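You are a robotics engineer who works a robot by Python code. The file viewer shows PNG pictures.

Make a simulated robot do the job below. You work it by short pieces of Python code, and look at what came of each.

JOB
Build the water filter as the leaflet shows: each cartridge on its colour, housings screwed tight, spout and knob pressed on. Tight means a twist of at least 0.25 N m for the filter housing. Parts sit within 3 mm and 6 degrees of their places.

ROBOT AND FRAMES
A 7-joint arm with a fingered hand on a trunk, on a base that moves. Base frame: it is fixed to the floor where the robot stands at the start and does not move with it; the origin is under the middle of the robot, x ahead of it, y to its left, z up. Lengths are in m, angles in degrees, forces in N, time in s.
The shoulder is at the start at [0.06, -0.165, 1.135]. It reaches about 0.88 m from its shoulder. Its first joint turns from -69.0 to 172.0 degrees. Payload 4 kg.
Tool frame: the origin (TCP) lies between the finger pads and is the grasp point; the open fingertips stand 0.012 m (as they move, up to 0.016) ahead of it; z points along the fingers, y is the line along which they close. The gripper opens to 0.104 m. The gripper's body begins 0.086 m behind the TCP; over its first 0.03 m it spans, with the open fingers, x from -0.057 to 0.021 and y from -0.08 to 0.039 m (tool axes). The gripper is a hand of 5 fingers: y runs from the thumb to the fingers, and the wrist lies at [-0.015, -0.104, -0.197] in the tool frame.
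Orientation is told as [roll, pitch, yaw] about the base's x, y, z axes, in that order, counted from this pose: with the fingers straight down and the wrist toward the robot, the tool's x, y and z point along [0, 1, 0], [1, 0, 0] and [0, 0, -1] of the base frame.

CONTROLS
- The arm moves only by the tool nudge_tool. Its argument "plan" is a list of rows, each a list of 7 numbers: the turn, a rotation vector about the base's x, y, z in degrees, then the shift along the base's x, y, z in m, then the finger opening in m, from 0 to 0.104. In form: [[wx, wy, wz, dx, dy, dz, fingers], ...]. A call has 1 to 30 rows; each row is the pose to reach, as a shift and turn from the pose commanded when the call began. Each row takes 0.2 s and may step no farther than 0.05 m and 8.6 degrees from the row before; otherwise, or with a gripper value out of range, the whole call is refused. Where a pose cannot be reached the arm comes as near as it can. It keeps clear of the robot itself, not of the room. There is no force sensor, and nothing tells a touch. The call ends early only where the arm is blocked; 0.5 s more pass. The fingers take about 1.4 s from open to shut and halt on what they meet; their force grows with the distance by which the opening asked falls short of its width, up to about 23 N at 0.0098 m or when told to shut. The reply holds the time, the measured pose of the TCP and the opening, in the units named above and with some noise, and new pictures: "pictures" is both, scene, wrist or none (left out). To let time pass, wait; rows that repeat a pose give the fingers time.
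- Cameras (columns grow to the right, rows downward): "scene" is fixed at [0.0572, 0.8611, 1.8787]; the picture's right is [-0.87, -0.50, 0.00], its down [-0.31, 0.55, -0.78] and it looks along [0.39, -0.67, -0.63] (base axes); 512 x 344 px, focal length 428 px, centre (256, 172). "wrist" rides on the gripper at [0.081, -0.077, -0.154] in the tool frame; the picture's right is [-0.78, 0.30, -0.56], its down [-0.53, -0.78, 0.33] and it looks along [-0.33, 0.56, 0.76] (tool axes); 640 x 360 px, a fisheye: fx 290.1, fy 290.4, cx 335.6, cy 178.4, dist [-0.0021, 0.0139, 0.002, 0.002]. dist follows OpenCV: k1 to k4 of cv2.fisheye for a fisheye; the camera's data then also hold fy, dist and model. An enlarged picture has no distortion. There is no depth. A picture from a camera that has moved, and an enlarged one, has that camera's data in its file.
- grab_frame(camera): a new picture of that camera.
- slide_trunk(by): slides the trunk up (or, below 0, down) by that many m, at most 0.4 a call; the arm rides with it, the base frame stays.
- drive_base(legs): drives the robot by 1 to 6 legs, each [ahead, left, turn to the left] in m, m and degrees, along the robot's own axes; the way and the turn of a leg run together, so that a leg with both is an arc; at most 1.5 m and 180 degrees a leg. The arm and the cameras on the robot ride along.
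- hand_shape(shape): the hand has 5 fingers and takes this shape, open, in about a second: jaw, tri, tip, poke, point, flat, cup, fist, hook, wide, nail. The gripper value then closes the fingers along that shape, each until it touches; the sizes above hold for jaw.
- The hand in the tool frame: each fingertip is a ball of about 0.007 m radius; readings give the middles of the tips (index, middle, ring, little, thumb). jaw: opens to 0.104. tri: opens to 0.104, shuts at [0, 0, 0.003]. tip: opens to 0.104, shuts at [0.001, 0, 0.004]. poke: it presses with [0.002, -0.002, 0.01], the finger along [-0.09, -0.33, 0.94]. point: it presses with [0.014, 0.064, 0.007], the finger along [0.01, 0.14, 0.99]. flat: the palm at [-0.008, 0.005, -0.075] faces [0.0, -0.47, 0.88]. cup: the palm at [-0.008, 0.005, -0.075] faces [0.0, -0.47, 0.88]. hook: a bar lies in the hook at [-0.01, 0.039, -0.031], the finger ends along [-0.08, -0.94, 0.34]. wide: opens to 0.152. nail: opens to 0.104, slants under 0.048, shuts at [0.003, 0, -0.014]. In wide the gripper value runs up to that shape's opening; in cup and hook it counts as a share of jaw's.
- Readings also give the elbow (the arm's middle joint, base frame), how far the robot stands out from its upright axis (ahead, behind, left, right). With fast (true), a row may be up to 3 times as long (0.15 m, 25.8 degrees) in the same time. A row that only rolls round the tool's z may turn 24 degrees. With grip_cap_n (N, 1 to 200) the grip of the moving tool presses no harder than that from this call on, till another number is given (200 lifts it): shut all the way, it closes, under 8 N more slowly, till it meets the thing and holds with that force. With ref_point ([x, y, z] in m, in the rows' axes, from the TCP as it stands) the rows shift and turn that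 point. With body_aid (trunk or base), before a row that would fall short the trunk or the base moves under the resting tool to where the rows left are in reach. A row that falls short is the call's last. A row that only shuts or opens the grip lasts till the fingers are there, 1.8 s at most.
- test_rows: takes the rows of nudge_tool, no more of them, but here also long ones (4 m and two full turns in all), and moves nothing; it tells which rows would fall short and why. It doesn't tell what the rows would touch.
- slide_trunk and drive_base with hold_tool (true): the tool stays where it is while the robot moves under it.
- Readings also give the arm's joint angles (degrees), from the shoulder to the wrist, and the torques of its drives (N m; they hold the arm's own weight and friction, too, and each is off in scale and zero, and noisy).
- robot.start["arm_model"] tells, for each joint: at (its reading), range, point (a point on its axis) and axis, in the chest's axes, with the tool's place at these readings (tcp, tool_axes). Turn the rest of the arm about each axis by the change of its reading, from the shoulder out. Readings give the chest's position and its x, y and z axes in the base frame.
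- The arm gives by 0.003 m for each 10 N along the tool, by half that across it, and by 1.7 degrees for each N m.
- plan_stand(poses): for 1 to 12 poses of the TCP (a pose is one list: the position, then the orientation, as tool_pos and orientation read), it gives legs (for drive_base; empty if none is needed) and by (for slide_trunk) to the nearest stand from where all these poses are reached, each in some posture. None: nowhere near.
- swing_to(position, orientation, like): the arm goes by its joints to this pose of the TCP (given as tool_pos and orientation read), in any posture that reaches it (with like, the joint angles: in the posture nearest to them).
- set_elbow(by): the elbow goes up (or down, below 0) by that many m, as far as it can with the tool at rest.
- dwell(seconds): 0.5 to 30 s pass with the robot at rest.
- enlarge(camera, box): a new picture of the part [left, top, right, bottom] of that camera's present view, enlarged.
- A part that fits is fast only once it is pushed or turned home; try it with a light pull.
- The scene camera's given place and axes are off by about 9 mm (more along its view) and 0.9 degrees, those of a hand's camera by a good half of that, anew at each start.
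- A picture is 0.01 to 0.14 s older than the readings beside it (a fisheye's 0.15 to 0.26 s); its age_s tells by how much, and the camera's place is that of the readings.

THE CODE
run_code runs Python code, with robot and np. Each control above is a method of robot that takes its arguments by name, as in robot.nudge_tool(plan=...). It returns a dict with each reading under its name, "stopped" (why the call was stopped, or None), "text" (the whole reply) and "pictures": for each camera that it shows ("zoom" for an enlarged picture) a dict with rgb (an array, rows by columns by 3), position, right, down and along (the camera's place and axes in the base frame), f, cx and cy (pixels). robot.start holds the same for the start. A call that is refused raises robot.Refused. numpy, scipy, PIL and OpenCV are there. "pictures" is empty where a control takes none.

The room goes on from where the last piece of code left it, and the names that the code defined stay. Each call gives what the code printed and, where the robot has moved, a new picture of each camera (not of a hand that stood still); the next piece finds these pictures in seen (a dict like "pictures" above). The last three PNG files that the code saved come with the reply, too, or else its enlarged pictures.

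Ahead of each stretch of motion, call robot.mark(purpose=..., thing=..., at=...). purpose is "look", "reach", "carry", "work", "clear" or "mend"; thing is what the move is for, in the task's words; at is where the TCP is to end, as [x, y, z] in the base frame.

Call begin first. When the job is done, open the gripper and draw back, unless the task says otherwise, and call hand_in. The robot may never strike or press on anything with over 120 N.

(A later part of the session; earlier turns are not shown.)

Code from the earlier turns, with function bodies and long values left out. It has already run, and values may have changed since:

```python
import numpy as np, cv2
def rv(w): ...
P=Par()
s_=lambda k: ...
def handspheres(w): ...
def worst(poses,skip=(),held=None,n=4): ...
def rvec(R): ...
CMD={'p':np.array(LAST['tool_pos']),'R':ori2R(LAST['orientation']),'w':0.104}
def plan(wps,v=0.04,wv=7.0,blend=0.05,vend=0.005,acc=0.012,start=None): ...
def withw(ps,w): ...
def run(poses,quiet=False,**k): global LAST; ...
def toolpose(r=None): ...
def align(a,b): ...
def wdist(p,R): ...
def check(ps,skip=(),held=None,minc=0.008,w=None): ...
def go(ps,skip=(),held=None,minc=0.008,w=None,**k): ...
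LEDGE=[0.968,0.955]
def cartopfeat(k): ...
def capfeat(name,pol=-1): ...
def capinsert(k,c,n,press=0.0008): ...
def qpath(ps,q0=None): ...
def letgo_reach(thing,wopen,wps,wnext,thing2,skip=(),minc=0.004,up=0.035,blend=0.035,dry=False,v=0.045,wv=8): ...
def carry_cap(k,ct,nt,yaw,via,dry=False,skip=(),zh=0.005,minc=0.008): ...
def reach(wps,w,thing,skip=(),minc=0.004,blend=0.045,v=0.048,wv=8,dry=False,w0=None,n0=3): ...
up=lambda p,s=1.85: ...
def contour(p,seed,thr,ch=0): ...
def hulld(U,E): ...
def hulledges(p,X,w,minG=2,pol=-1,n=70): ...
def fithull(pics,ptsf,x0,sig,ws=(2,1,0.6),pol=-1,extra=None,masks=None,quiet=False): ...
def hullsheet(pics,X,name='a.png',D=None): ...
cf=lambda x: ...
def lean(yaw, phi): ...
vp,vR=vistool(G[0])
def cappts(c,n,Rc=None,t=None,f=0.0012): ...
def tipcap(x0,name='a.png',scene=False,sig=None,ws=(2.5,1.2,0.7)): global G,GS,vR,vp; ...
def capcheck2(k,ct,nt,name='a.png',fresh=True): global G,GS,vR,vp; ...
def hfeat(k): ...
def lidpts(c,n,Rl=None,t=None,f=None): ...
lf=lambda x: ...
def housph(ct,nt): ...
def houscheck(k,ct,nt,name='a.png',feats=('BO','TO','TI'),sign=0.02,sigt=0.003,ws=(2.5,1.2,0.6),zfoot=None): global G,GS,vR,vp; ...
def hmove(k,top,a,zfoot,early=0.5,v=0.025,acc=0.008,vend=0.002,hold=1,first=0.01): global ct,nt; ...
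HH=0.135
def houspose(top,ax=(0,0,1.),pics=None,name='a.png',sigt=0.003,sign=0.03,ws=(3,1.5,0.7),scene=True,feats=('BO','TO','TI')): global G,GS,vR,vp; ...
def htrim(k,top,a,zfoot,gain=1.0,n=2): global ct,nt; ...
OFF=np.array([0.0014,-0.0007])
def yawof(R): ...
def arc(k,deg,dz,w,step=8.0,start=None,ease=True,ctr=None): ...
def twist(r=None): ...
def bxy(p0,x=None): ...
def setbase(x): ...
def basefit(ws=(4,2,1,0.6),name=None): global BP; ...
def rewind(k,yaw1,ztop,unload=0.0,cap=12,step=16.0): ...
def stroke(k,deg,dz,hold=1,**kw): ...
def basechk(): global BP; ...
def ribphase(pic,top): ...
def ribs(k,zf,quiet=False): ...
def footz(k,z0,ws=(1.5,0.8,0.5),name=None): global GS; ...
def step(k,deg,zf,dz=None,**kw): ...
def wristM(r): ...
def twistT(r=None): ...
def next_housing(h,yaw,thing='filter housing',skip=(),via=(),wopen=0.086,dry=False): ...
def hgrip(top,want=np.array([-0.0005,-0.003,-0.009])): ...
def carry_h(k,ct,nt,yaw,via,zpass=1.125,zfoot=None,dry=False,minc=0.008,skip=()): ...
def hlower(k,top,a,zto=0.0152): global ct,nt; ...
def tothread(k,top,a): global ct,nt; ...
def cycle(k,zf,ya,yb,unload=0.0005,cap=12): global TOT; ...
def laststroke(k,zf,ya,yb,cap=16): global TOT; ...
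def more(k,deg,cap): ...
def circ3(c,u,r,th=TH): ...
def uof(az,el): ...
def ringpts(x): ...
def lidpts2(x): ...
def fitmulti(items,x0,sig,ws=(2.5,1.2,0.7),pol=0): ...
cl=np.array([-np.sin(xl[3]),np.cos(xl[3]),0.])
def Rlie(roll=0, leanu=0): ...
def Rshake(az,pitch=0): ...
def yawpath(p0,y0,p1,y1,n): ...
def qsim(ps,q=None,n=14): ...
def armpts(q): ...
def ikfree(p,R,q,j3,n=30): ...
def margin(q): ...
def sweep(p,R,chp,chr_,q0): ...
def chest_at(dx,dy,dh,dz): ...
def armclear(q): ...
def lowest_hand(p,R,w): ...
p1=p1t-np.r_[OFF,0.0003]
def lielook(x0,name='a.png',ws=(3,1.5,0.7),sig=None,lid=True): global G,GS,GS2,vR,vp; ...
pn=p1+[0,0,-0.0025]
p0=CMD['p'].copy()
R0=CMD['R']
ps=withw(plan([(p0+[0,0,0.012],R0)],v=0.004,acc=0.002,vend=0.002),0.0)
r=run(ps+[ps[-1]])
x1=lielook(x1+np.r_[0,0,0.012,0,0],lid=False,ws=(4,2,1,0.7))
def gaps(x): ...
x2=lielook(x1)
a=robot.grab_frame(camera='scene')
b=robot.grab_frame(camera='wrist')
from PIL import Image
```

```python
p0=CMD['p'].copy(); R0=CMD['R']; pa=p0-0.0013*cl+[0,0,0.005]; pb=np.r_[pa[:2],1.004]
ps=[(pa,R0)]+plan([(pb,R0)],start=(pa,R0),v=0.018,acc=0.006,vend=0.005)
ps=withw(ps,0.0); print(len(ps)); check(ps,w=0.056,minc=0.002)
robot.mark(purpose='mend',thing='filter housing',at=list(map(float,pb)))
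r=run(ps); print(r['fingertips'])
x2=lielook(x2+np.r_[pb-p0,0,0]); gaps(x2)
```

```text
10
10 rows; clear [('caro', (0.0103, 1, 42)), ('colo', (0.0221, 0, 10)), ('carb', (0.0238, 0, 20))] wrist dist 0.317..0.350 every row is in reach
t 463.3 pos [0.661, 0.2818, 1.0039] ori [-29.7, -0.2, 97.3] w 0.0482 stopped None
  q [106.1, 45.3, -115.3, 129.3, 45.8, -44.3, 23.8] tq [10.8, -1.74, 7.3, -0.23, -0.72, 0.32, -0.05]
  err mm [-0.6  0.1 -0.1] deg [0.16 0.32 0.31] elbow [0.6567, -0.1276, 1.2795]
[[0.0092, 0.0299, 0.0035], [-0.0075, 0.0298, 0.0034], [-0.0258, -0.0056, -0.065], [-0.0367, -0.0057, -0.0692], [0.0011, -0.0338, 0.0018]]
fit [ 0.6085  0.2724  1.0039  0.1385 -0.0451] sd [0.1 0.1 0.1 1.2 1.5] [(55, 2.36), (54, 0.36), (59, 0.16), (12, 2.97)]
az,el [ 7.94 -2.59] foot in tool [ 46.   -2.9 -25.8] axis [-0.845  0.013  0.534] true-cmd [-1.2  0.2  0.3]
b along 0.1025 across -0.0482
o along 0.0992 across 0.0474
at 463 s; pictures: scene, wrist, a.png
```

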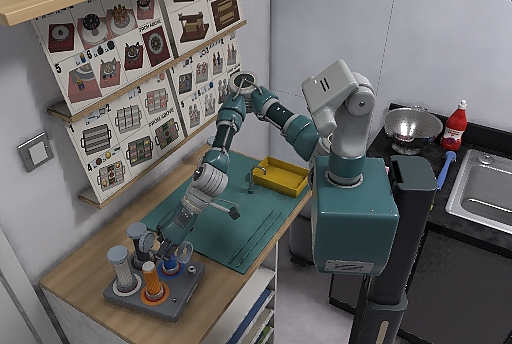

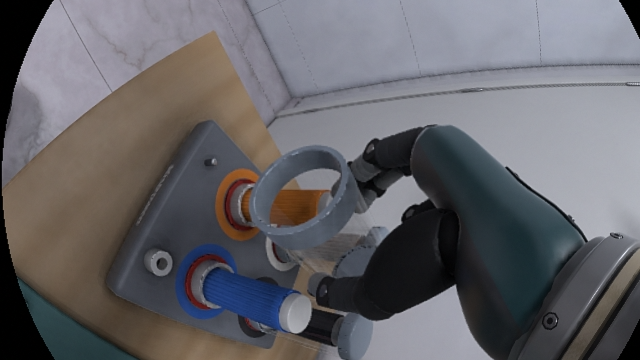

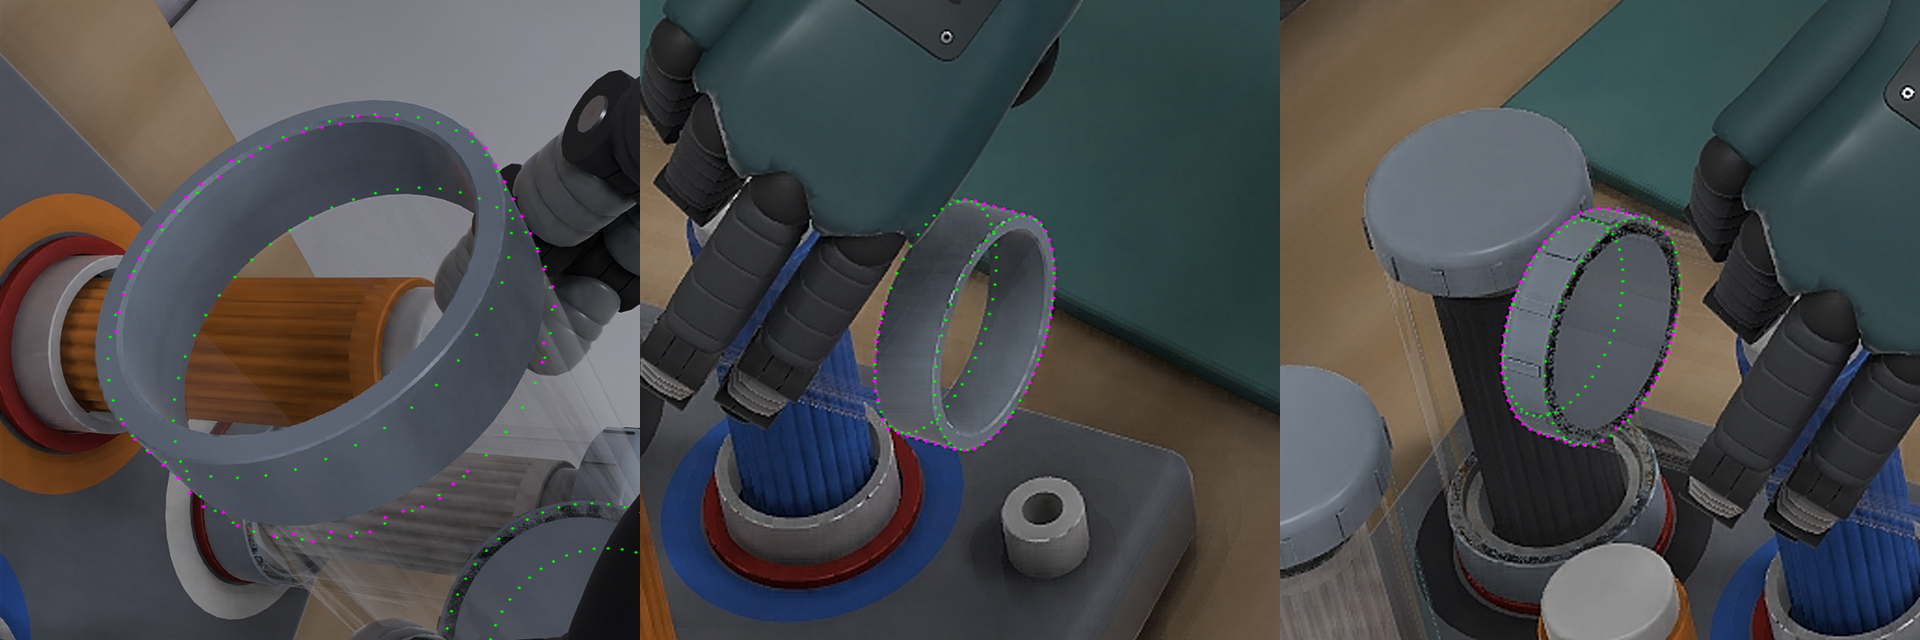

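```python
FT=np.array([0.0484,-0.0023,-0.026]); AT=np.array([-0.85,0.01,0.527]); AT/=np.linalg.norm(AT)
Rl=lean(89.3,-31.8); print(Rl@AT)
zm=s_('zm'); pl=np.array([0.665,0.05,zm+0.0284+0.0005])-Rl@FT-np.r_[OFF,0]
p0=CMD['p'].copy()
wps=[(p0+[0,-0.01,0.022],CMD['R']),(np.r_[0.70,0.09,1.03],lean(92,-31)),(np.r_[pl[:2],0.93],Rl),(pl,Rl)]
ps=withw(plan(wps,blend=[0.012,0.06,0.04],v=0.036,acc=0.008,vend=0.002),0.0)
held=np.array([[*(FT+AT*t),0.029] for t in np.linspace(0.0,0.125,12)])
Q=qsim(ps); print(Q.min(0).round(),Q.max(0).round()); print(pl)
check(ps,held=held,w=0.056,minc=0.003)
for p,R,w in ps: print(p.round(3))
```

```text
[ 1.     -0.0022  0.    ]
[  60.   47. -113.  123.   23.  -47.  -21.    0.] [106.  91. -98. 138.  67. -19.  21.   0.]
[0.7185 0.0523 0.8449]
17 rows; clear [('carb', (0.0223, 0, 76)), ('caro', (0.0256, 0, 76)), ('Hk', (0.0296, 2, 78))] wrist dist 0.275..0.351 every row is in reach
[0.662 0.279 1.011]
[0.662 0.27  1.023]
[0.666 0.249 1.027]
[0.673 0.219 1.027]
[0.68  0.186 1.028]
[0.687 0.153 1.029]
[0.694 0.12  1.026]
[0.702 0.091 1.01 ]
[0.709 0.073 0.983]
[0.714 0.061 0.952]
[0.717 0.055 0.924]
[0.718 0.053 0.9  ]
[0.718 0.052 0.88 ]
[0.718 0.052 0.864]
[0.718 0.052 0.853]
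[0.718 0.052 0.847]
[0.718 0.052 0.845]
at 463 s; pictures: scene, wrist
```

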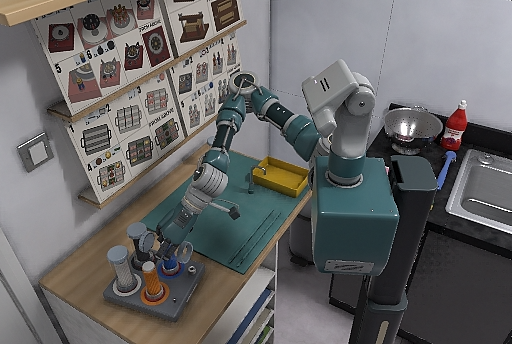

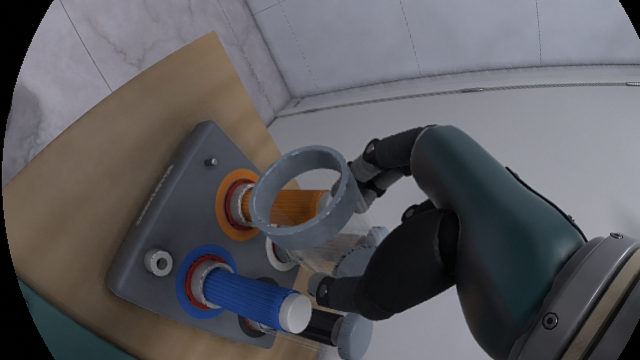

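```python
robot.mark(purpose='mend',thing='filter housing',at=list(map(float,pl)))
r=run(ps); print(r['fingertips'])
p,R=toolpose(); u=R@AT
x2=lielook(np.r_[p+R@FT,np.arctan2(u[1],u[0]),np.arcsin(u[2])],ws=(4,2,0.8))
```

```text
t 467.0 pos [0.7187, 0.052, 0.8445] ori [-31.8, 0.0, 89.5] w 0.048 stopped None
  q [86.4, 81.3, -126.9, 123.4, 13.3, -19.2, 17.5] tq [5.98, 0.37, 6.63, 3.15, -0.42, 0.39, -0.01]
  err mm [ 0.2 -0.3 -0.4] deg [-0.   0.   0.2] elbow [0.5364, -0.2988, 1.2031]
[[0.0092, 0.0299, 0.0035], [-0.0075, 0.0298, 0.0034], [-0.0258, -0.0056, -0.065], [-0.0367, -0.0057, -0.0692], [0.0011, -0.0338, 0.0018]]
fit [ 0.6646  0.0498  0.8431  0.0007 -0.0147] sd [0.1 0.1 0.1 1.7 1.8] [(66, 2.51), (48, 0.36), (61, 0.3), (12, 3.15)]
az,el [ 0.04 -0.84] foot in tool [ 47.2  -2.  -26.8] axis [-0.842  0.01   0.54 ] true-cmd [ 0.4 -1.   0.4]
at 467 s; pictures: scene, wrist, a.png
```

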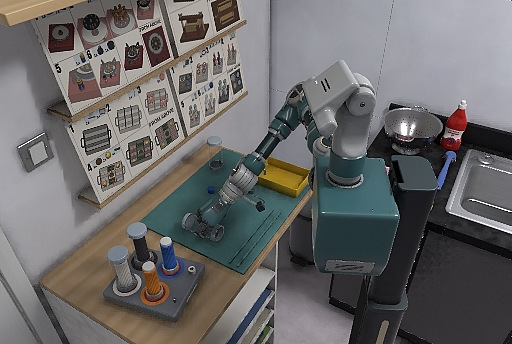

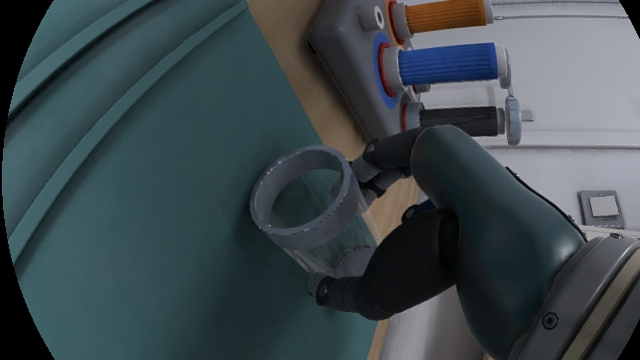

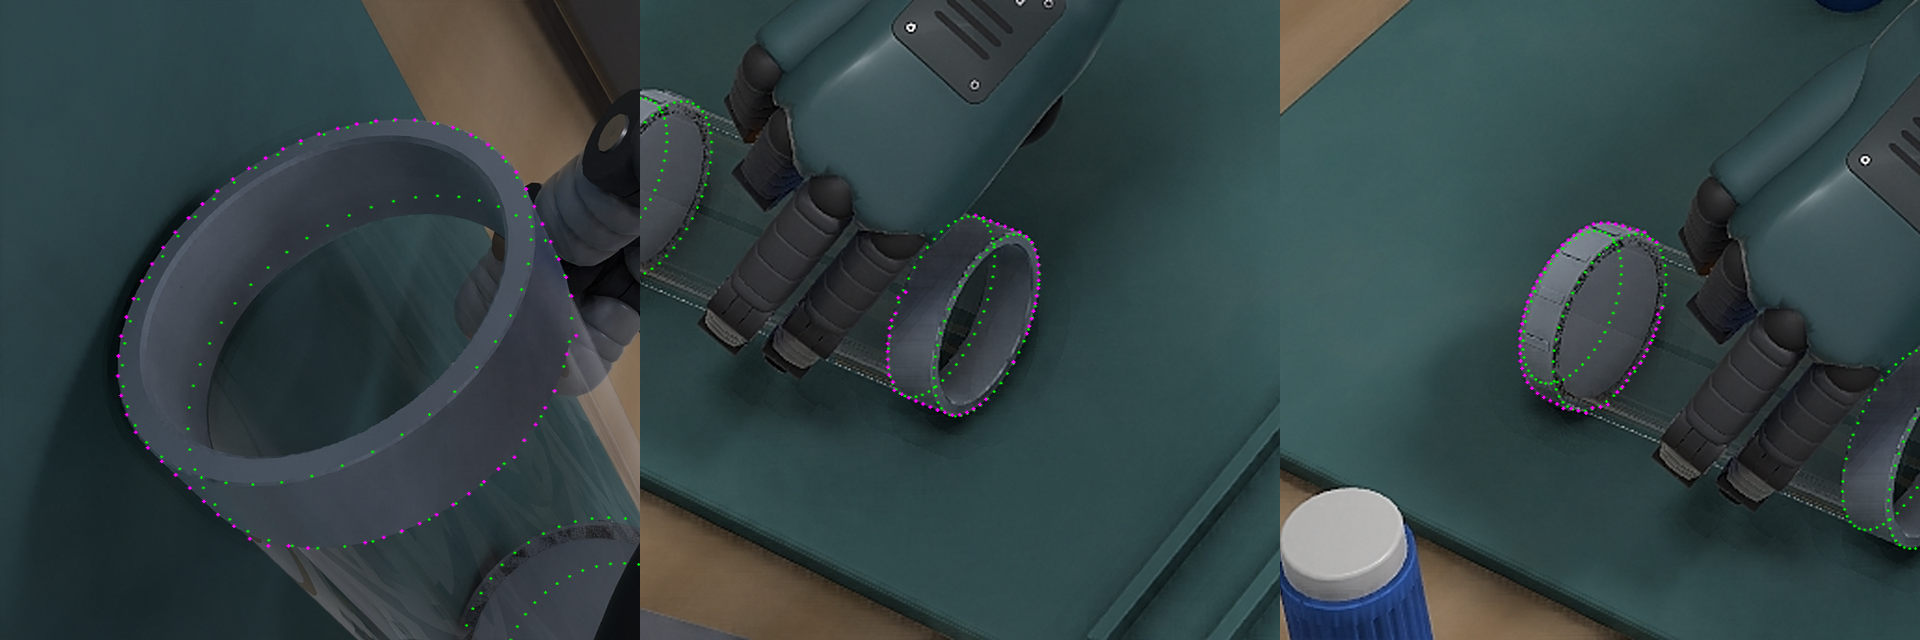

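```python
p0=CMD['p']-[0,0,0.001]; R0=CMD['R']
r=run([(p0,R0,0.0),(p0,R0,0.08)],grip_cap_n=12); print(r['fingertips'])
x2=lielook(np.r_[x2[:2],0.841,x2[3],0],ws=(4,2,0.8))
```

```text
t 468.9 pos [0.7187, 0.0518, 0.8441] ori [-31.9, 0.1, 89.4] w 0.0811 stopped None
  q [86.2, 81.3, -126.8, 123.4, 13.0, -19.2, 17.7] tq [5.8, 0.71, 6.13, 3.36, -0.21, 0.39, -0.01]
  err mm [ 0.2 -0.5  0.2] deg [-0.1 -0.1  0.1] elbow [0.5363, -0.3007, 1.2002]
[[0.0084, 0.0467, 0.0044], [-0.0079, 0.0468, 0.0037], [-0.0247, -0.0071, -0.0566], [-0.0361, -0.0097, -0.0634], [-0.0004, -0.0475, 0.0027]]
fit [0.6644 0.0463 0.8401 0.0029 0.0095] sd [0.1 0.1 0.1 2.1 1.8] [(68, 1.93), (51, 0.47), (55, 0.49), (18, 3.27)]
az,el [0.17 0.54] foot in tool [ 48.7  -5.3 -24.7] axis [-0.854  0.013  0.52 ] true-cmd [ 0.4 -1.2  1. ]
at 469 s; pictures: scene, wrist, a.png
```

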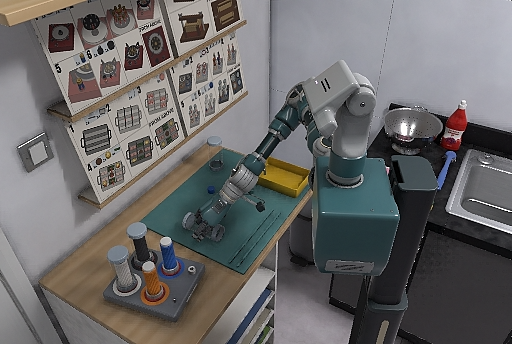

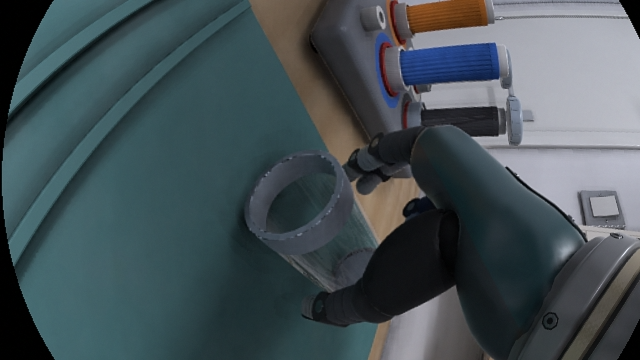

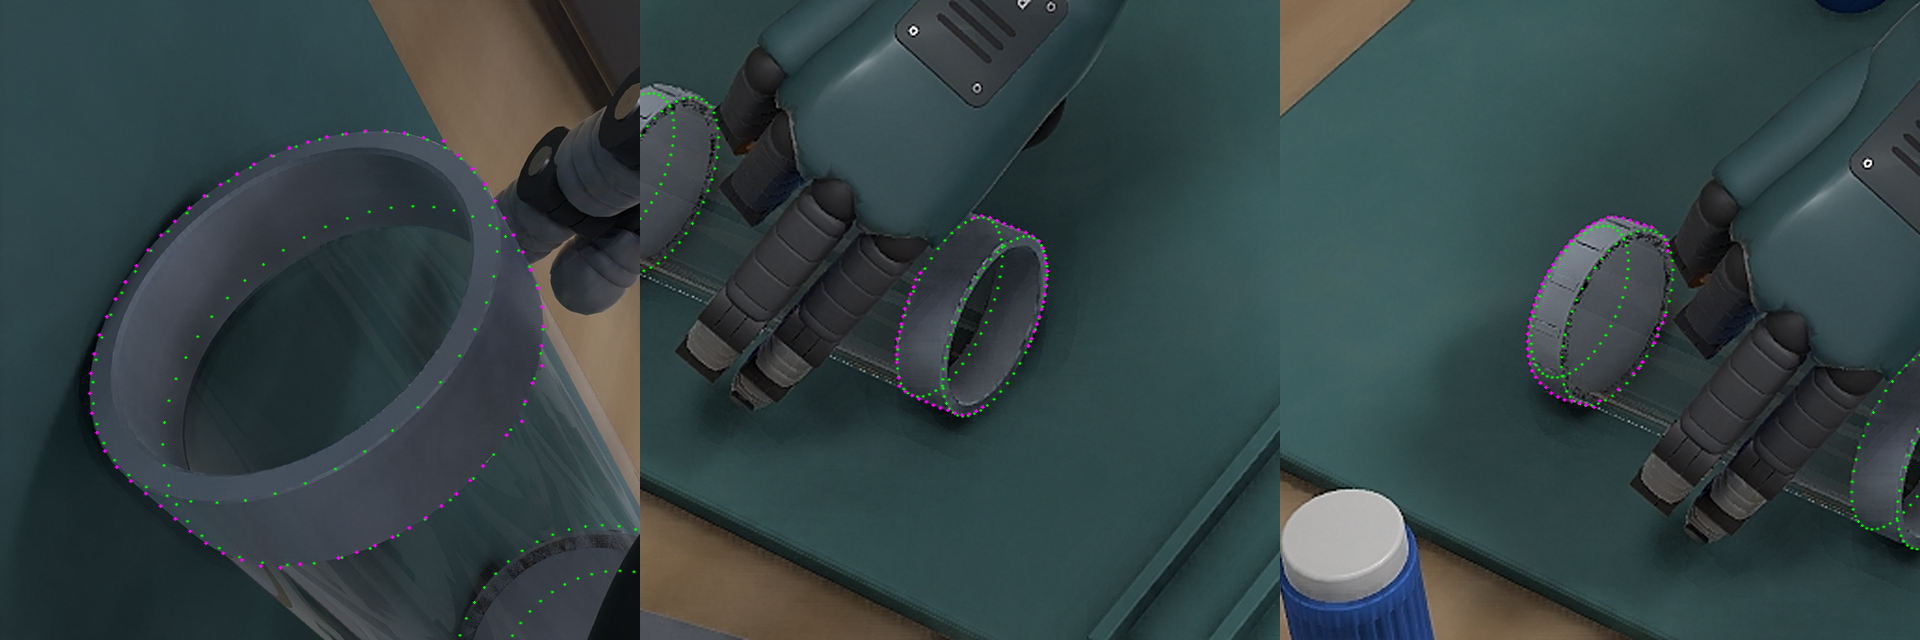

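```python
u=uof(x2[3],0); foot=np.r_[x2[:2],zm+0.0284]
Rg=lean(90+np.degrees(x2[3]),25); GP=np.array([0.001,-0.0025,0.003]) # point of the axis in the tool frame
pg=foot+u*(HH-0.017)-Rg@GP-np.r_[0.0008,-0.001,0]
print(pg)
ps=withw(plan([((CMD['p']+pg)/2+[0,-0.002,0.004],lean(90,-3)),(pg,Rg)],blend=0.03,v=0.03,wv=8,acc=0.012,vend=0.004),0.08)
def tubeclr(ps,foot,u):
    out=[]
    for p,R,w in ps:
        S=handspheres(w); X=S[:,:3]@R.T+p-foot; t=np.clip(X@u,0,HH); rr=np.linalg.norm(X-np.outer(X@u,u),axis=1)-0.0284; dt=abs(X@u-t)
        d=np.where(dt>0,np.hypot(np.maximum(rr,0),dt),rr)-S[:,3]; out.append((round(d.min(),4),d.argmin(),round((X[:,2]+foot[2]-S[:,3]).min()-zm,4)))
    return out
print(tubeclr(ps,foot,u))
Q=qsim(ps); print(Q.min(0).round(),Q.max(0).round()); check(ps)
# raising
def raise_path(pg,Rg,foot,u,a0,a1,gap=0.004,n=None,dx=0.004):
    n=n or int(np.ceil((a1-a0)/7.5)); out=[]; ax=np.cross(u,[0,0,1.])
    for a in np.linspace(a0,a1,n+1)[1:]:
        Rr=rv(ax*np.radians(a)); rel=Rr@(foot-pg); low=rel[2]-0.0284*np.cos(np.radians(a))
        out.append((np.r_[pg[0]+dx*a/90,pg[1],zm+gap*min(1,a/15)-low],Rr@Rg))
    return out
pr=withw(raise_path(pg,Rg,foot,u,0,90),0.0); Q2=qsim(pr,Q[-1]); print(Q2.round()); print([p.round(3) for p,_,_ in pr],[round(wdist(p,R),3) for p,R,_ in pr])
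print(worst(withw([(a,b) for a,b,_ in pr],0.056)), [t[2] for t in tubeclr(withw([(a,b) for a,b,_ in pr],0.056),foot,u)])
```

```text
[0.7838 0.0502 0.8432]
[(np.float64(0.003), np.int64(21), np.float64(0.0167)), (np.float64(0.0041), np.int64(21), np.float64(0.0182)), (np.float64(0.0054), np.int64(21), np.float64(0.0201)), (np.float64(0.005), np.int64(31), np.float64(0.0217)), (np.float64(0.0012), np.int64(31), np.float64(0.0223)), (np.float64(-0.0037), np.int64(31), np.float64(0.0203)), (np.float64(0.0018), np.int64(31), np.float64(0.0184)), (np.float64(0.0051), np.int64(21), np.float64(0.017)), (np.float64(0.0048), np.int64(21), np.float64(0.0162)), (np.float64(0.0047), np.int64(21), np.float64(0.0159))]
[  67.   58. -133.   65.   29.  -72.  -68.    0.] [ 98.  82. -89. 121. 135. -15.   5.   0.]
10 rows; clear [('ledge', (0.0194, 9, 62)), ('colb', (0.0987, 0, 14)), ('carb', (0.1029, 0, 14))] wrist dist 0.358..0.579 every row is in reach
[[ 67.  63. -87.  75. 128. -66. -64.   0.]
 [ 68.  68. -84.  84. 122. -60. -61.   0.]
 [ 67.  72. -83.  92. 116. -54. -59.   0.]
 [ 67.  75. -82.  99. 110. -48. -57.   0.]
 [ 67.  79. -81. 105. 102. -42. -54.   0.]
 [ 66.  81. -81. 111.  93. -37. -49.   0.]
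 [ 64.  84. -82. 116.  82. -31. -43.   0.]
 [ 62.  86. -82. 120.  65. -26. -33.   0.]
 [ 59.  87. -82. 123.  43. -22. -17.   0.]
 [ 54.  88. -81. 125.  14. -21.   4.   0.]
 [ 49.  87. -80. 127. -13. -24.  23.   0.]
 [ 44.  86. -81. 126. -34. -30.  36.   0.]]
[array([0.784, 0.05 , 0.861]), array([0.784, 0.05 , 0.877]), array([0.785, 0.05 , 0.891]), array([0.785, 0.05 , 0.903]), array([0.785, 0.05 , 0.914]), array([0.786, 0.05 , 0.923]), array([0.786, 0.05 , 0.93 ]), array([0.786, 0.05 , 0.935]), array([0.787, 0.05 , 0.939]), array([0.787, 0.05 , 0.94 ]), array([0.787, 0.05 , 0.939]), array([0.788, 0.05 , 0.936])] [np.float64(0.548), np.float64(0.518), np.float64(0.489), np.float64(0.461), np.float64(0.434), np.float64(0.409), np.float64(0.386), np.float64(0.366), np.float64(0.35), np.float64(0.339), np.float64(0.333), np.float64(0.334)]
[('ledge', (0.0412, 0, 62)), ('Hk', (0.1175, 0, 14)), ('carb', (0.118, 11, 14)), ('spout4', (0.1222, 11, 64))] [np.float64(0.0342), np.float64(0.0517), np.float64(0.0664), np.float64(0.0782), np.float64(0.0879), np.float64(0.0961), np.float64(0.1025), np.float64(0.1071), np.float64(0.1098), np.float64(0.1105), np.float64(0.1093), np.float64(0.0897)]
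at 469 s; pictures: scene, wrist
```

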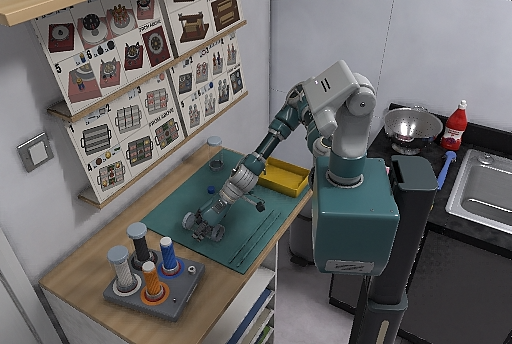

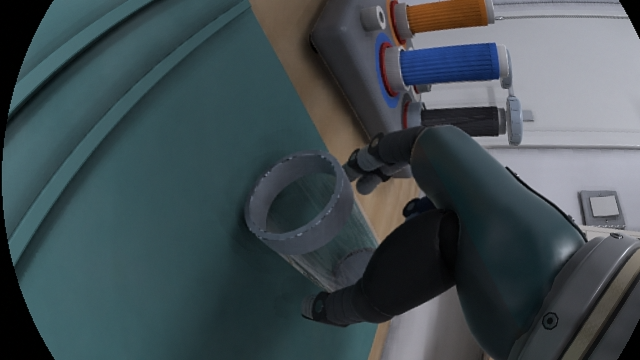

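```python
print([j['range'] for j in robot.start['arm_model']['joints']] if 'joints' in robot.start['arm_model'] else robot.start['arm_model'])
print(handspheres(0.08)[[21,31]])
ps=withw(plan([(np.r_[0.775,0.0502,0.862],lean(90,0)),(pg,Rg)],blend=0.03,v=0.03,wv=8,acc=0.012,vend=0.004),0.08)
print([t[:2] for t in tubeclr(ps,foot,u)])
Q=qsim(ps); print(Q.round()); check(ps)
```

```text
{'at': [79.72, 108.75, -44.45, 115.39, 102.12, -84.07, 11.65], 'range': [[-66.0, 170.0], [-23.0, 147.0], [-147.0, 147.0], [2.0, 144.0], [-164.0, 164.0], [-115.0, 115.0], [-172.0, 172.0]], 'point': [[0.0595, -0.0904, 0.0003], [0.0595, -0.1604, 0.0006], [0.0273, -0.257, 0.0068], [-0.0324, -0.4867, 0.033], [0.0546, -0.4848, 0.0906], [0.2373, -0.4403, 0.2], [0.2705, -0.4406, 0.1561]], 'axis': [[0.0, -1.0, 0.004], [-0.178, -0.004, -0.984], [-0.3163, -0.9467, 0.061], [-0.5405, 0.2327, 0.8085], [0.8399, 0.2047, 0.5026], [0.1609, -0.9784, 0.1295], [0.6023, -0.0066, -0.7982]], 'slides': [False, False, False, False, False, False, False], 'tcp': [0.3419, -0.4269, 0.0027], 'tool_axes': [[0.0002, 1.0, -0.0081], [1.0, -0.0002, 0.0006], [0.0006, -0.0081, -1.0]]}
[[ 0.     -0.0441 -0.0104  0.0091]
 [-0.028   0.005  -0.032   0.008 ]]
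[(np.float64(0.0033), np.int64(21)), (np.float64(0.0053), np.int64(21)), (np.float64(0.0068), np.int64(20)), (np.float64(0.008), np.int64(20)), (np.float64(0.0085), np.int64(20)), (np.float64(0.008), np.int64(20)), (np.float64(0.0071), np.int64(20)), (np.float64(0.0058), np.int64(21)), (np.float64(0.005), np.int64(21)), (np.float64(0.0047), np.int64(21))]
[[  89.   82. -127.  121.   30.  -17.    4.    0.]
 [  98.   79. -134.  117.   65.  -16.  -23.    0.]
 [  99.   76. -131.  110.  100.  -21.  -51.    0.]
 [  92.   74. -121.  102.  117.  -31.  -62.    0.]
 [  86.   71. -113.   93.  126.  -41.  -66.    0.]
 [  81.   67. -107.   84.  132.  -51.  -68.    0.]
 [  76.   63. -102.   76.  135.  -59.  -68.    0.]
 [  72.   60.  -97.   70.  135.  -66.  -67.    0.]
 [  69.   58.  -93.   66.  135.  -70.  -67.    0.]
 [  67.   58.  -89.   65.  133.  -72.  -66.    0.]]
10 rows; clear [('ledge', (0.0194, 9, 62)), ('colb', (0.0988, 0, 14)), ('carb', (0.1027, 0, 14))] wrist dist 0.359..0.579 every row is in reach
at 469 s; pictures: scene, wrist
```

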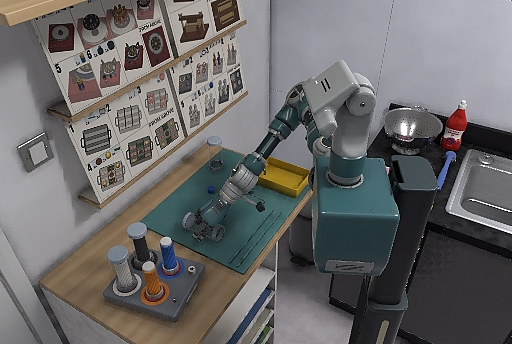

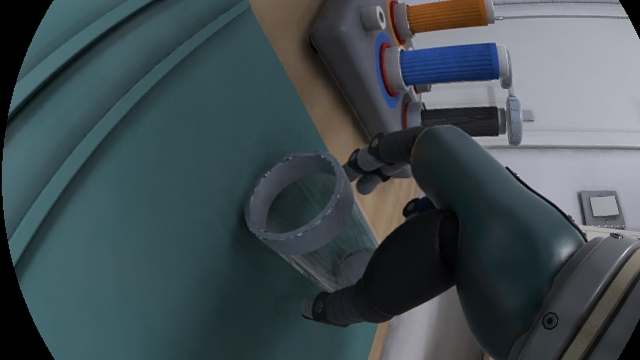

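```python
print([armclear(q[:7]) for q in Q[-3:]],[armclear(q[:7]) for q in Q2[:3]])
```

```text
[('spout', 0.112), ('spout', 0.107), ('spout', 0.103)] [('spout', 0.112), ('spout', 0.122), ('spout', 0.13)]
at 469 s; pictures: none, as the robot has not moved
```

```python
for q in [Q[-3],Q[-1],Q2[0],Q2[3]]: print(np.array(armpts(q[:7]))[3:].round(3).tolist())
print(LEDGE); print(handspheres(0.08)[55:].round(3))
```

```text
[[0.618, -0.207, 1.157], [0.706, -0.169, 1.114], [0.867, -0.054, 1.025], [0.851, -0.021, 0.984]]
[[0.62, -0.195, 1.138], [0.711, -0.162, 1.098], [0.881, -0.054, 1.016], [0.862, -0.021, 0.976]]
[[0.606, -0.221, 1.15], [0.695, -0.179, 1.115], [0.858, -0.054, 1.044], [0.845, -0.021, 1.002]]
[[0.563, -0.274, 1.177], [0.643, -0.213, 1.151], [0.783, -0.054, 1.101], [0.787, -0.021, 1.057]]
[0.968, 0.955]
[[-0.038  0.003 -0.1    0.019]
 [-0.035 -0.019 -0.113  0.022]
 [-0.033 -0.04  -0.125  0.024]
 [-0.015 -0.05  -0.135  0.038]
 [-0.015 -0.068 -0.156  0.04 ]
 [-0.015 -0.086 -0.176  0.043]
 [-0.015 -0.104 -0.197  0.045]
 [-0.04  -0.104 -0.197  0.045]
 [-0.012 -0.104 -0.197  0.045]
 [ 0.015 -0.104 -0.197  0.045]
 [ 0.087 -0.085 -0.166  0.025]
 [ 0.05  -0.075 -0.165  0.015]]
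at 469 s; pictures: none, as the robot has not moved
```

```python
ps=[(p,R,0.086) for p,R,_ in ps]
robot.mark(purpose='mend',thing='filter housing',at=list(map(float,pg)))
r=run(ps); print(r['fingertips'])
x3=lielook(np.r_[x2[:2],0.841,x2[3],0],ws=(4,2,0.8))
u=uof(*x3[3:]); print('lid top in tool',(vR.T@(x3[:3]+u*HH-vp)*1000).round(1),' axis pt',(vR.T@(x3[:3]+u*(HH-0.017)-vp)*1000).round(1))
```

```text
t 471.5 pos [0.7847, 0.0498, 0.8418] ori [25.1, -0.1, 90.4] w 0.0867 stopped None
  q [77.3, 56.1, -108.0, 64.4, 144.3, -67.5, -71.1] tq [11.99, 2.63, 6.02, -0.75, 1.13, -0.15, -0.04]
  err mm [ 0.9 -0.4 -1.4] deg [0.1  0.1  0.23] elbow [0.6289, -0.1884, 1.1698]
[[0.0082, 0.0506, 0.0045], [-0.0079, 0.05, 0.0041], [-0.0245, -0.0074, -0.0558], [-0.0362, -0.0086, -0.0621], [0.0002, -0.0504, 0.0022]]
fit [ 0.6656  0.0446  0.8406  0.0046 -0.003 ] sd [0.  0.1 0.1 1.3 2. ] [(66, 0.73), (50, 0.98), (49, 0.68), (52, 3.57)]
az,el [ 0.26 -0.17] foot in tool [106.6  -3.4  52. ] axis [-0.907 -0.    -0.421] true-cmd [ 0.4 -1.7 -0.7]
lid top in tool [-15.8  -3.4  -4.7]  axis pt [-0.4 -3.4  2.4]
at 471 s; pictures: scene, wrist, a.png
```

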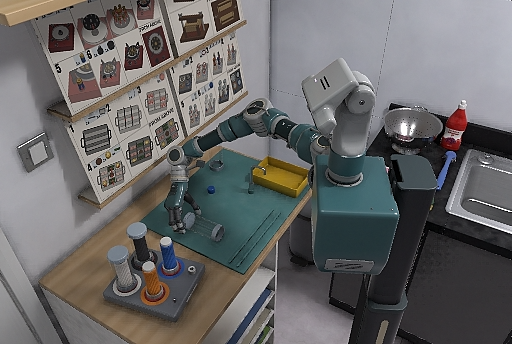

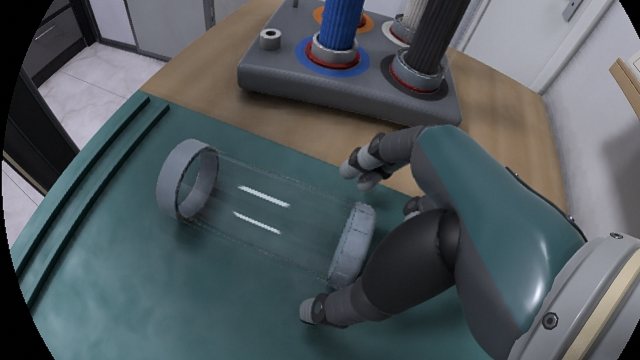

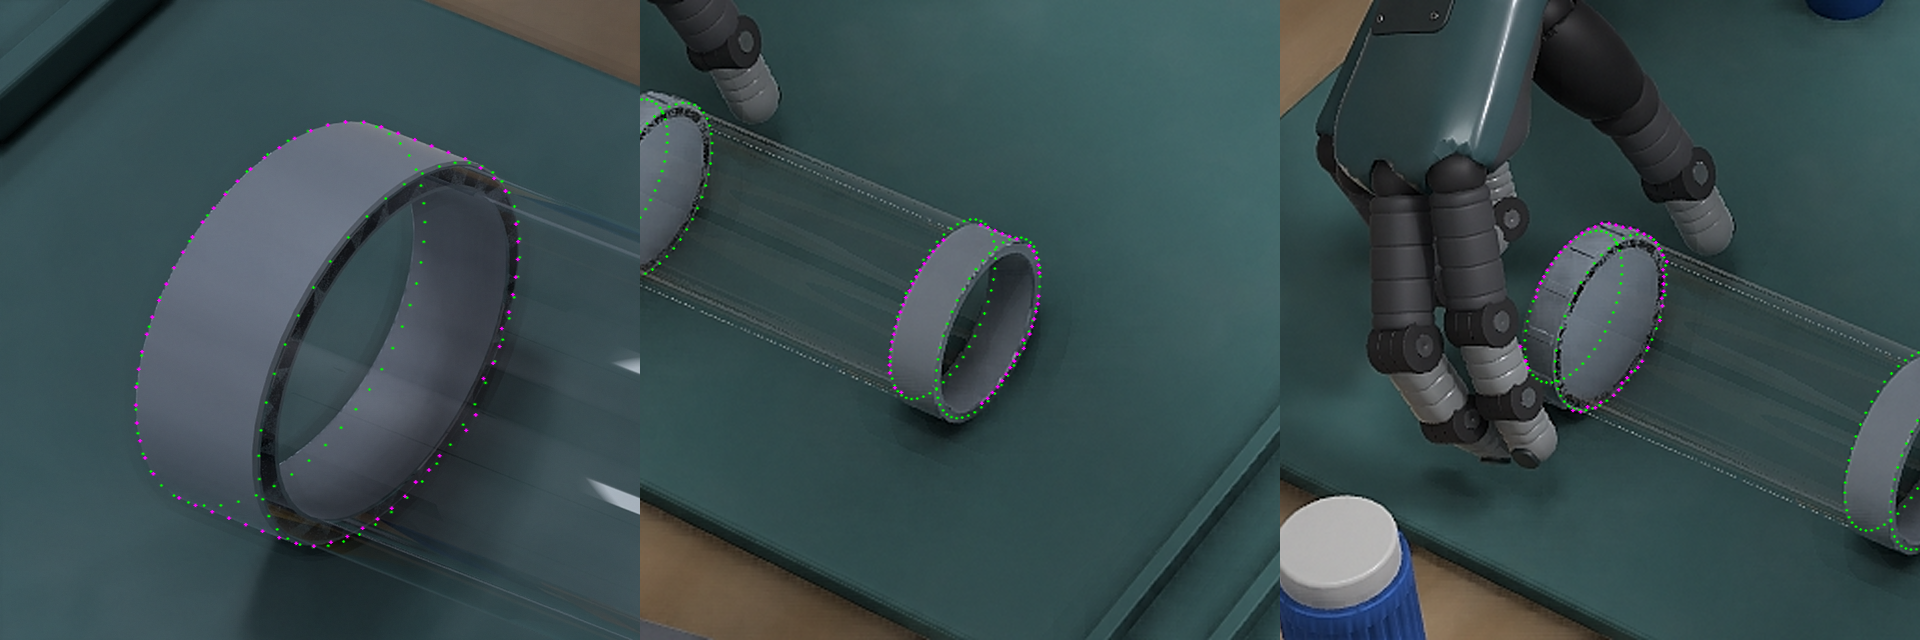

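```python
p0=CMD['p'].copy(); R0=CMD['R']
run([(p0,R0,0.068)],quiet=True,grip_cap_n=12)
r=run([(p0,R0,0.0)]*2,grip_cap_n=14); print(r['fingertips'])
x3=lielook(x3,ws=(4,2,0.8))
u=uof(*x3[3:]); print('lid top in tool',(vR.T@(x3[:3]+u*HH-vp)*1000).round(1),' axis pt',(vR.T@(x3[:3]+u*(HH-0.017)-vp)*1000).round(1))
```

```text
t 474.3 pos [0.7847, 0.0496, 0.8416] ori [25.0, 0.0, 90.3] w 0.0495 stopped None
  q [77.4, 56.1, -108.1, 64.5, 144.3, -67.4, -71.0] tq [12.01, 3.64, 6.52, -0.44, 1.09, -0.07, -0.04]
  err mm [ 0.9 -0.6 -1.6] deg [ 0.   -0.    0.13] elbow [0.6289, -0.1884, 1.1698]
[[0.0077, 0.0313, 0.0038], [-0.0093, 0.0317, 0.0041], [-0.0251, -0.007, -0.0582], [-0.036, -0.0078, -0.0655], [-0.0005, -0.0342, 0.0025]]
fit [ 0.6654  0.0468  0.8395 -0.0112  0.0223] sd [0.1 0.1 0.1 2.4 2.4] [(54, 1.14), (63, 0.58), (17, 1.07), (40, 1.26)]
az,el [-0.64  1.28] foot in tool [106.5  -1.1  52.9] axis [-0.897 -0.016 -0.442] true-cmd [ 0.4 -1.8 -0.7]
lid top in tool [-14.6  -3.2  -6.8]  axis pt [ 0.7 -2.9  0.7]
at 474 s; pictures: scene, wrist, a.png
```

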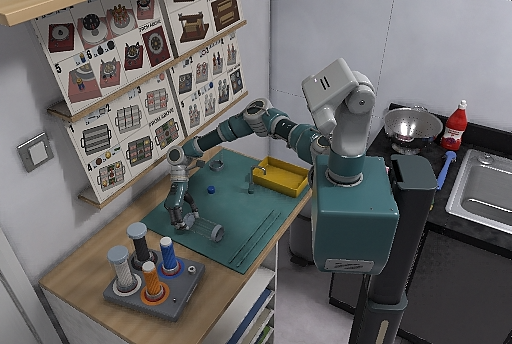

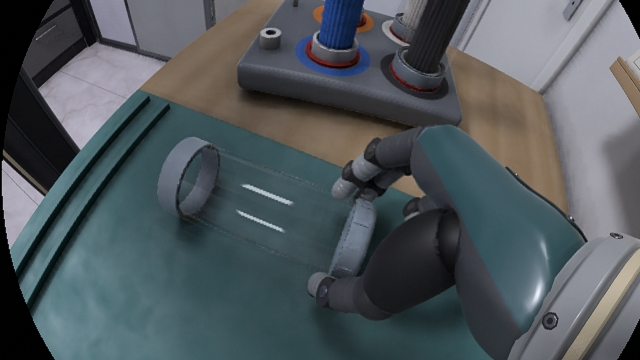

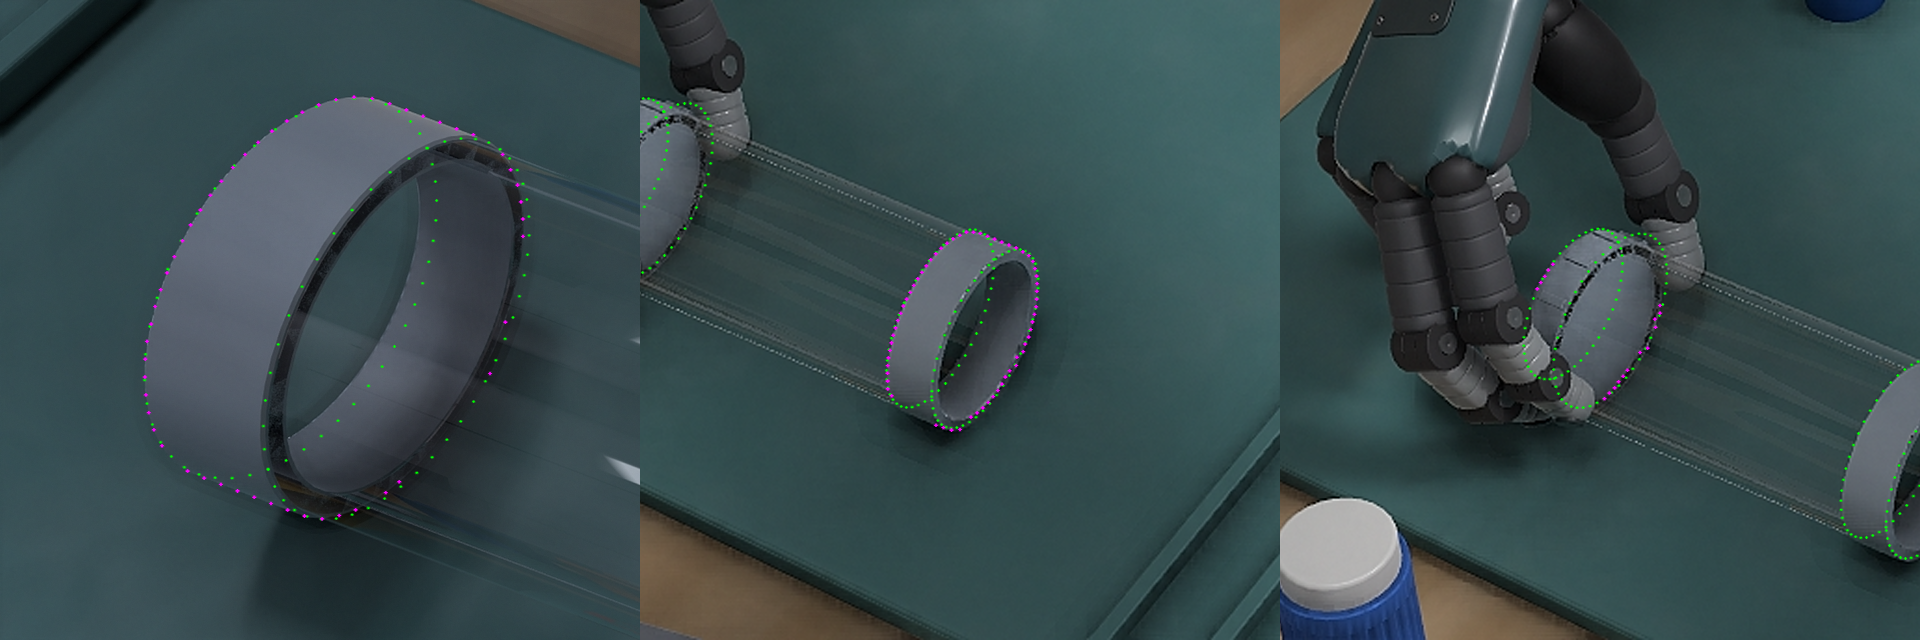

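```python
pg=CMD['p'].copy(); Rg=CMD['R'].copy(); FT2=np.array([0.1065,-0.0015,0.0525]); AT2=np.array([-0.903,-0.012,-0.43]); AT2/=np.linalg.norm(AT2)
foot=pg+Rg@FT2; u=np.array([1.,0,0]); print(foot)
ax=np.cross(u,[0,0,1.]); pr=[]
for a in [3,8,15,22.5,30,37.5,45,52.5,60,66,70]:
    Rr=rv(ax*np.radians(a)); low=(Rr@(foot-pg))[2]-0.0284*np.cos(np.radians(a))
    pr.append((np.r_[pg[0]+0.004*a/90,pg[1],zm+0.0015+0.003*min(1,a/15)-low],Rr@Rg,0.0))
print(pg,[p.round(4) for p,_,_ in pr[:3]]); check(pr,w=0.056)
robot.mark(purpose='mend',thing='filter housing',at=[0.788,0.05,0.934])
r=run(pr); print(r['fingertips'])
p,R=toolpose(); uu=R@AT2
x4=lielook(np.r_[p+R@FT2,np.arctan2(uu[1],uu[0]),np.arcsin(uu[2])],ws=(5,2.5,0.8),sig=[0.005]*3+[0.1,0.08])
```

```text
[0.6651 0.0484 0.8407]
[0.7838 0.0502 0.8432] [array([0.7839, 0.0502, 0.8518]), array([0.7842, 0.0502, 0.8628]), array([0.7845, 0.0502, 0.8777])]
11 rows; clear [('ledge', (0.0279, 0, 62)), ('Hk', (0.1174, 0, 14)), ('carb', (0.1215, 10, 14))] wrist dist 0.346..0.567 every row is in reach
t 477.0 pos [0.7874, 0.0494, 0.9392] ori [-44.7, 0.0, 90.6] w 0.048 stopped None
  q [82.8, 86.1, -108.2, 123.7, 30.3, -21.3, -6.0] tq [6.53, 2.36, 7.61, 1.97, -0.27, 0.5, -0.05]
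  err mm [ 0.5 -0.8  0. ] deg [0.16 0.3  0.54] elbow [0.5133, -0.3182, 1.2101]
[[0.0092, 0.0302, 0.0037], [-0.0096, 0.03, 0.0042], [-0.0248, -0.0033, -0.0659], [-0.0369, -0.0052, -0.0703], [-0.0002, -0.0353, 0.0026]]
fit [0.7509 0.046  0.8275 0.0422 1.2319] sd [0.1 0.1 0.1 5.7 2.1] [(64, 0.4), (36, 0.92), (16, 0.23), (14, 0.73)]
az,el [ 2.42 70.58] foot in tool [105.7  -3.   55.4] axis [-0.899  0.008 -0.437] true-cmd [ 0.3 -0.6  2. ]
at 477 s; pictures: scene, wrist, a.png
```

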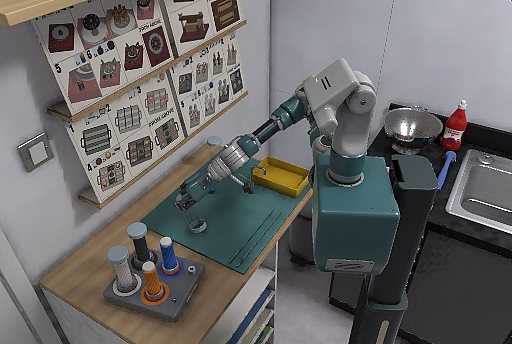

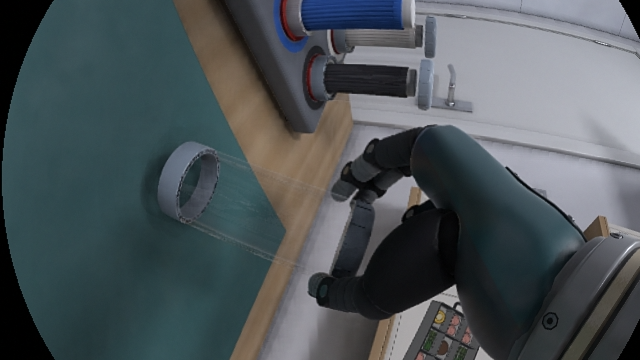

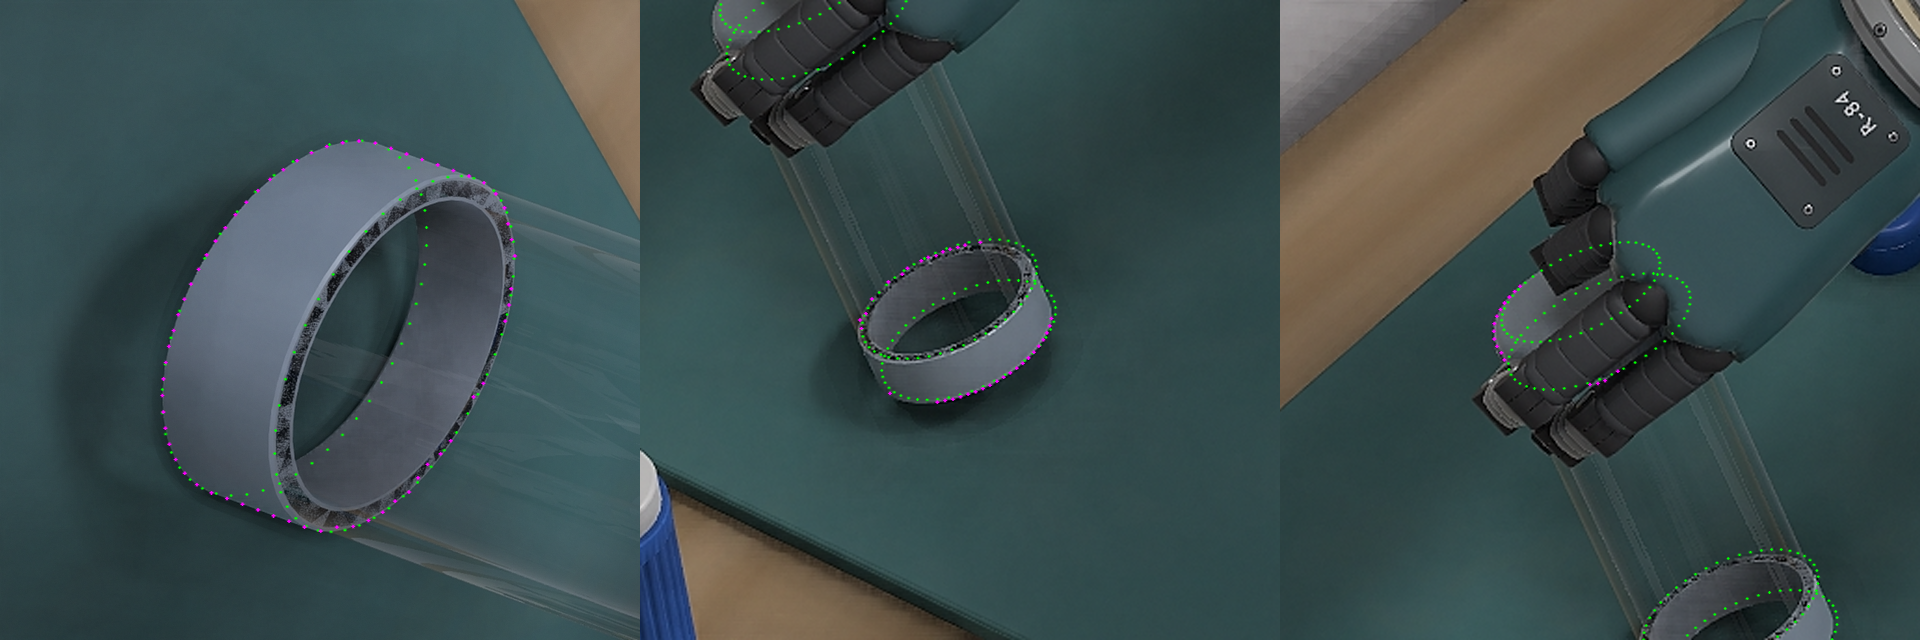

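```python
uu=uof(*x4[3:]); dR=align(uu,[0,0,1]); p0=CMD['p'].copy(); R0=CMD['R'].copy(); rel=x4[:3]-vp
pr=[]
for t,gap in [(0.3,0.005),(0.62,0.005),(0.88,0.004),(1,0.0022),(1,0.0002)]:
    Rr=rv(rvec(dR)*t); a=Rr@uu; low=(Rr@rel)[2]-0.0284*np.hypot(a[0],a[1])
    pr.append((np.r_[p0[:2],zm+gap-low-(vp[2]-p0[2])*0.6],Rr@R0,0.0))
print([p.round(4) for p,_,_ in pr]); check(pr,w=0.056)
r=run(pr); print(r['fingertips'])
p,R=toolpose(); top=p+dR@rel+[0,0,HH]; top[2]=zm+HH
top,a=houspose(top,sign=0.02)
```

```text
[array([0.7869, 0.0502, 0.9398]), array([0.7869, 0.0502, 0.9388]), array([0.7869, 0.0502, 0.9359]), array([0.7869, 0.0502, 0.9329]), array([0.7869, 0.0502, 0.9309])]
5 rows; clear [('carb', (0.1181, 3, 14)), ('spout4', (0.12, 4, 64)), ('spout3', (0.1214, 4, 64))] wrist dist 0.335..0.339 every row is in reach
t 478.3 pos [0.7872, 0.049, 0.9309] ori [-64.2, -0.6, 90.2] w 0.048 stopped None
  q [66.5, 84.6, -105.7, 125.6, -37.1, -31.5, 40.7] tq [5.26, 6.89, 6.58, 3.17, -0.66, -0.2, -0.03]
  err mm [ 0.3 -1.2  0. ] deg [-0.04  0.2   0.06] elbow [0.5212, -0.3126, 1.1964]
[[0.0092, 0.0302, 0.0037], [-0.0096, 0.03, 0.0042], [-0.0248, -0.0033, -0.0659], [-0.0369, -0.0052, -0.0703], [-0.0002, -0.0353, 0.0026]]
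[('wO', 30, np.float64(0.03)), ('wO', 29, np.float64(0.09)), ('wI', 60, np.float64(0.05)), ('sO', 27, np.float64(0.7)), ('sO', 28, np.float64(0.35)), ('sI', 60, np.float64(0.37))] {'hf': ([0.7901, 0.0472, 0.8113], [0.2, 0.1, 0.1]), 'hfn': ([0.0009, -0.008], [1.9, 2.2])}
top [0.7902 0.0456 0.9464] tilt deg [ 0.16 -0.63] sd [0.2 0.2 0.1 1.8 1.9] | top in tool [-15.   -2.5  -3.7] axis [-0.9011  0.0009 -0.4335] true-cmd [ 0.1 -1.9  0.5]
at 478 s; pictures: scene, wrist, a.png
```

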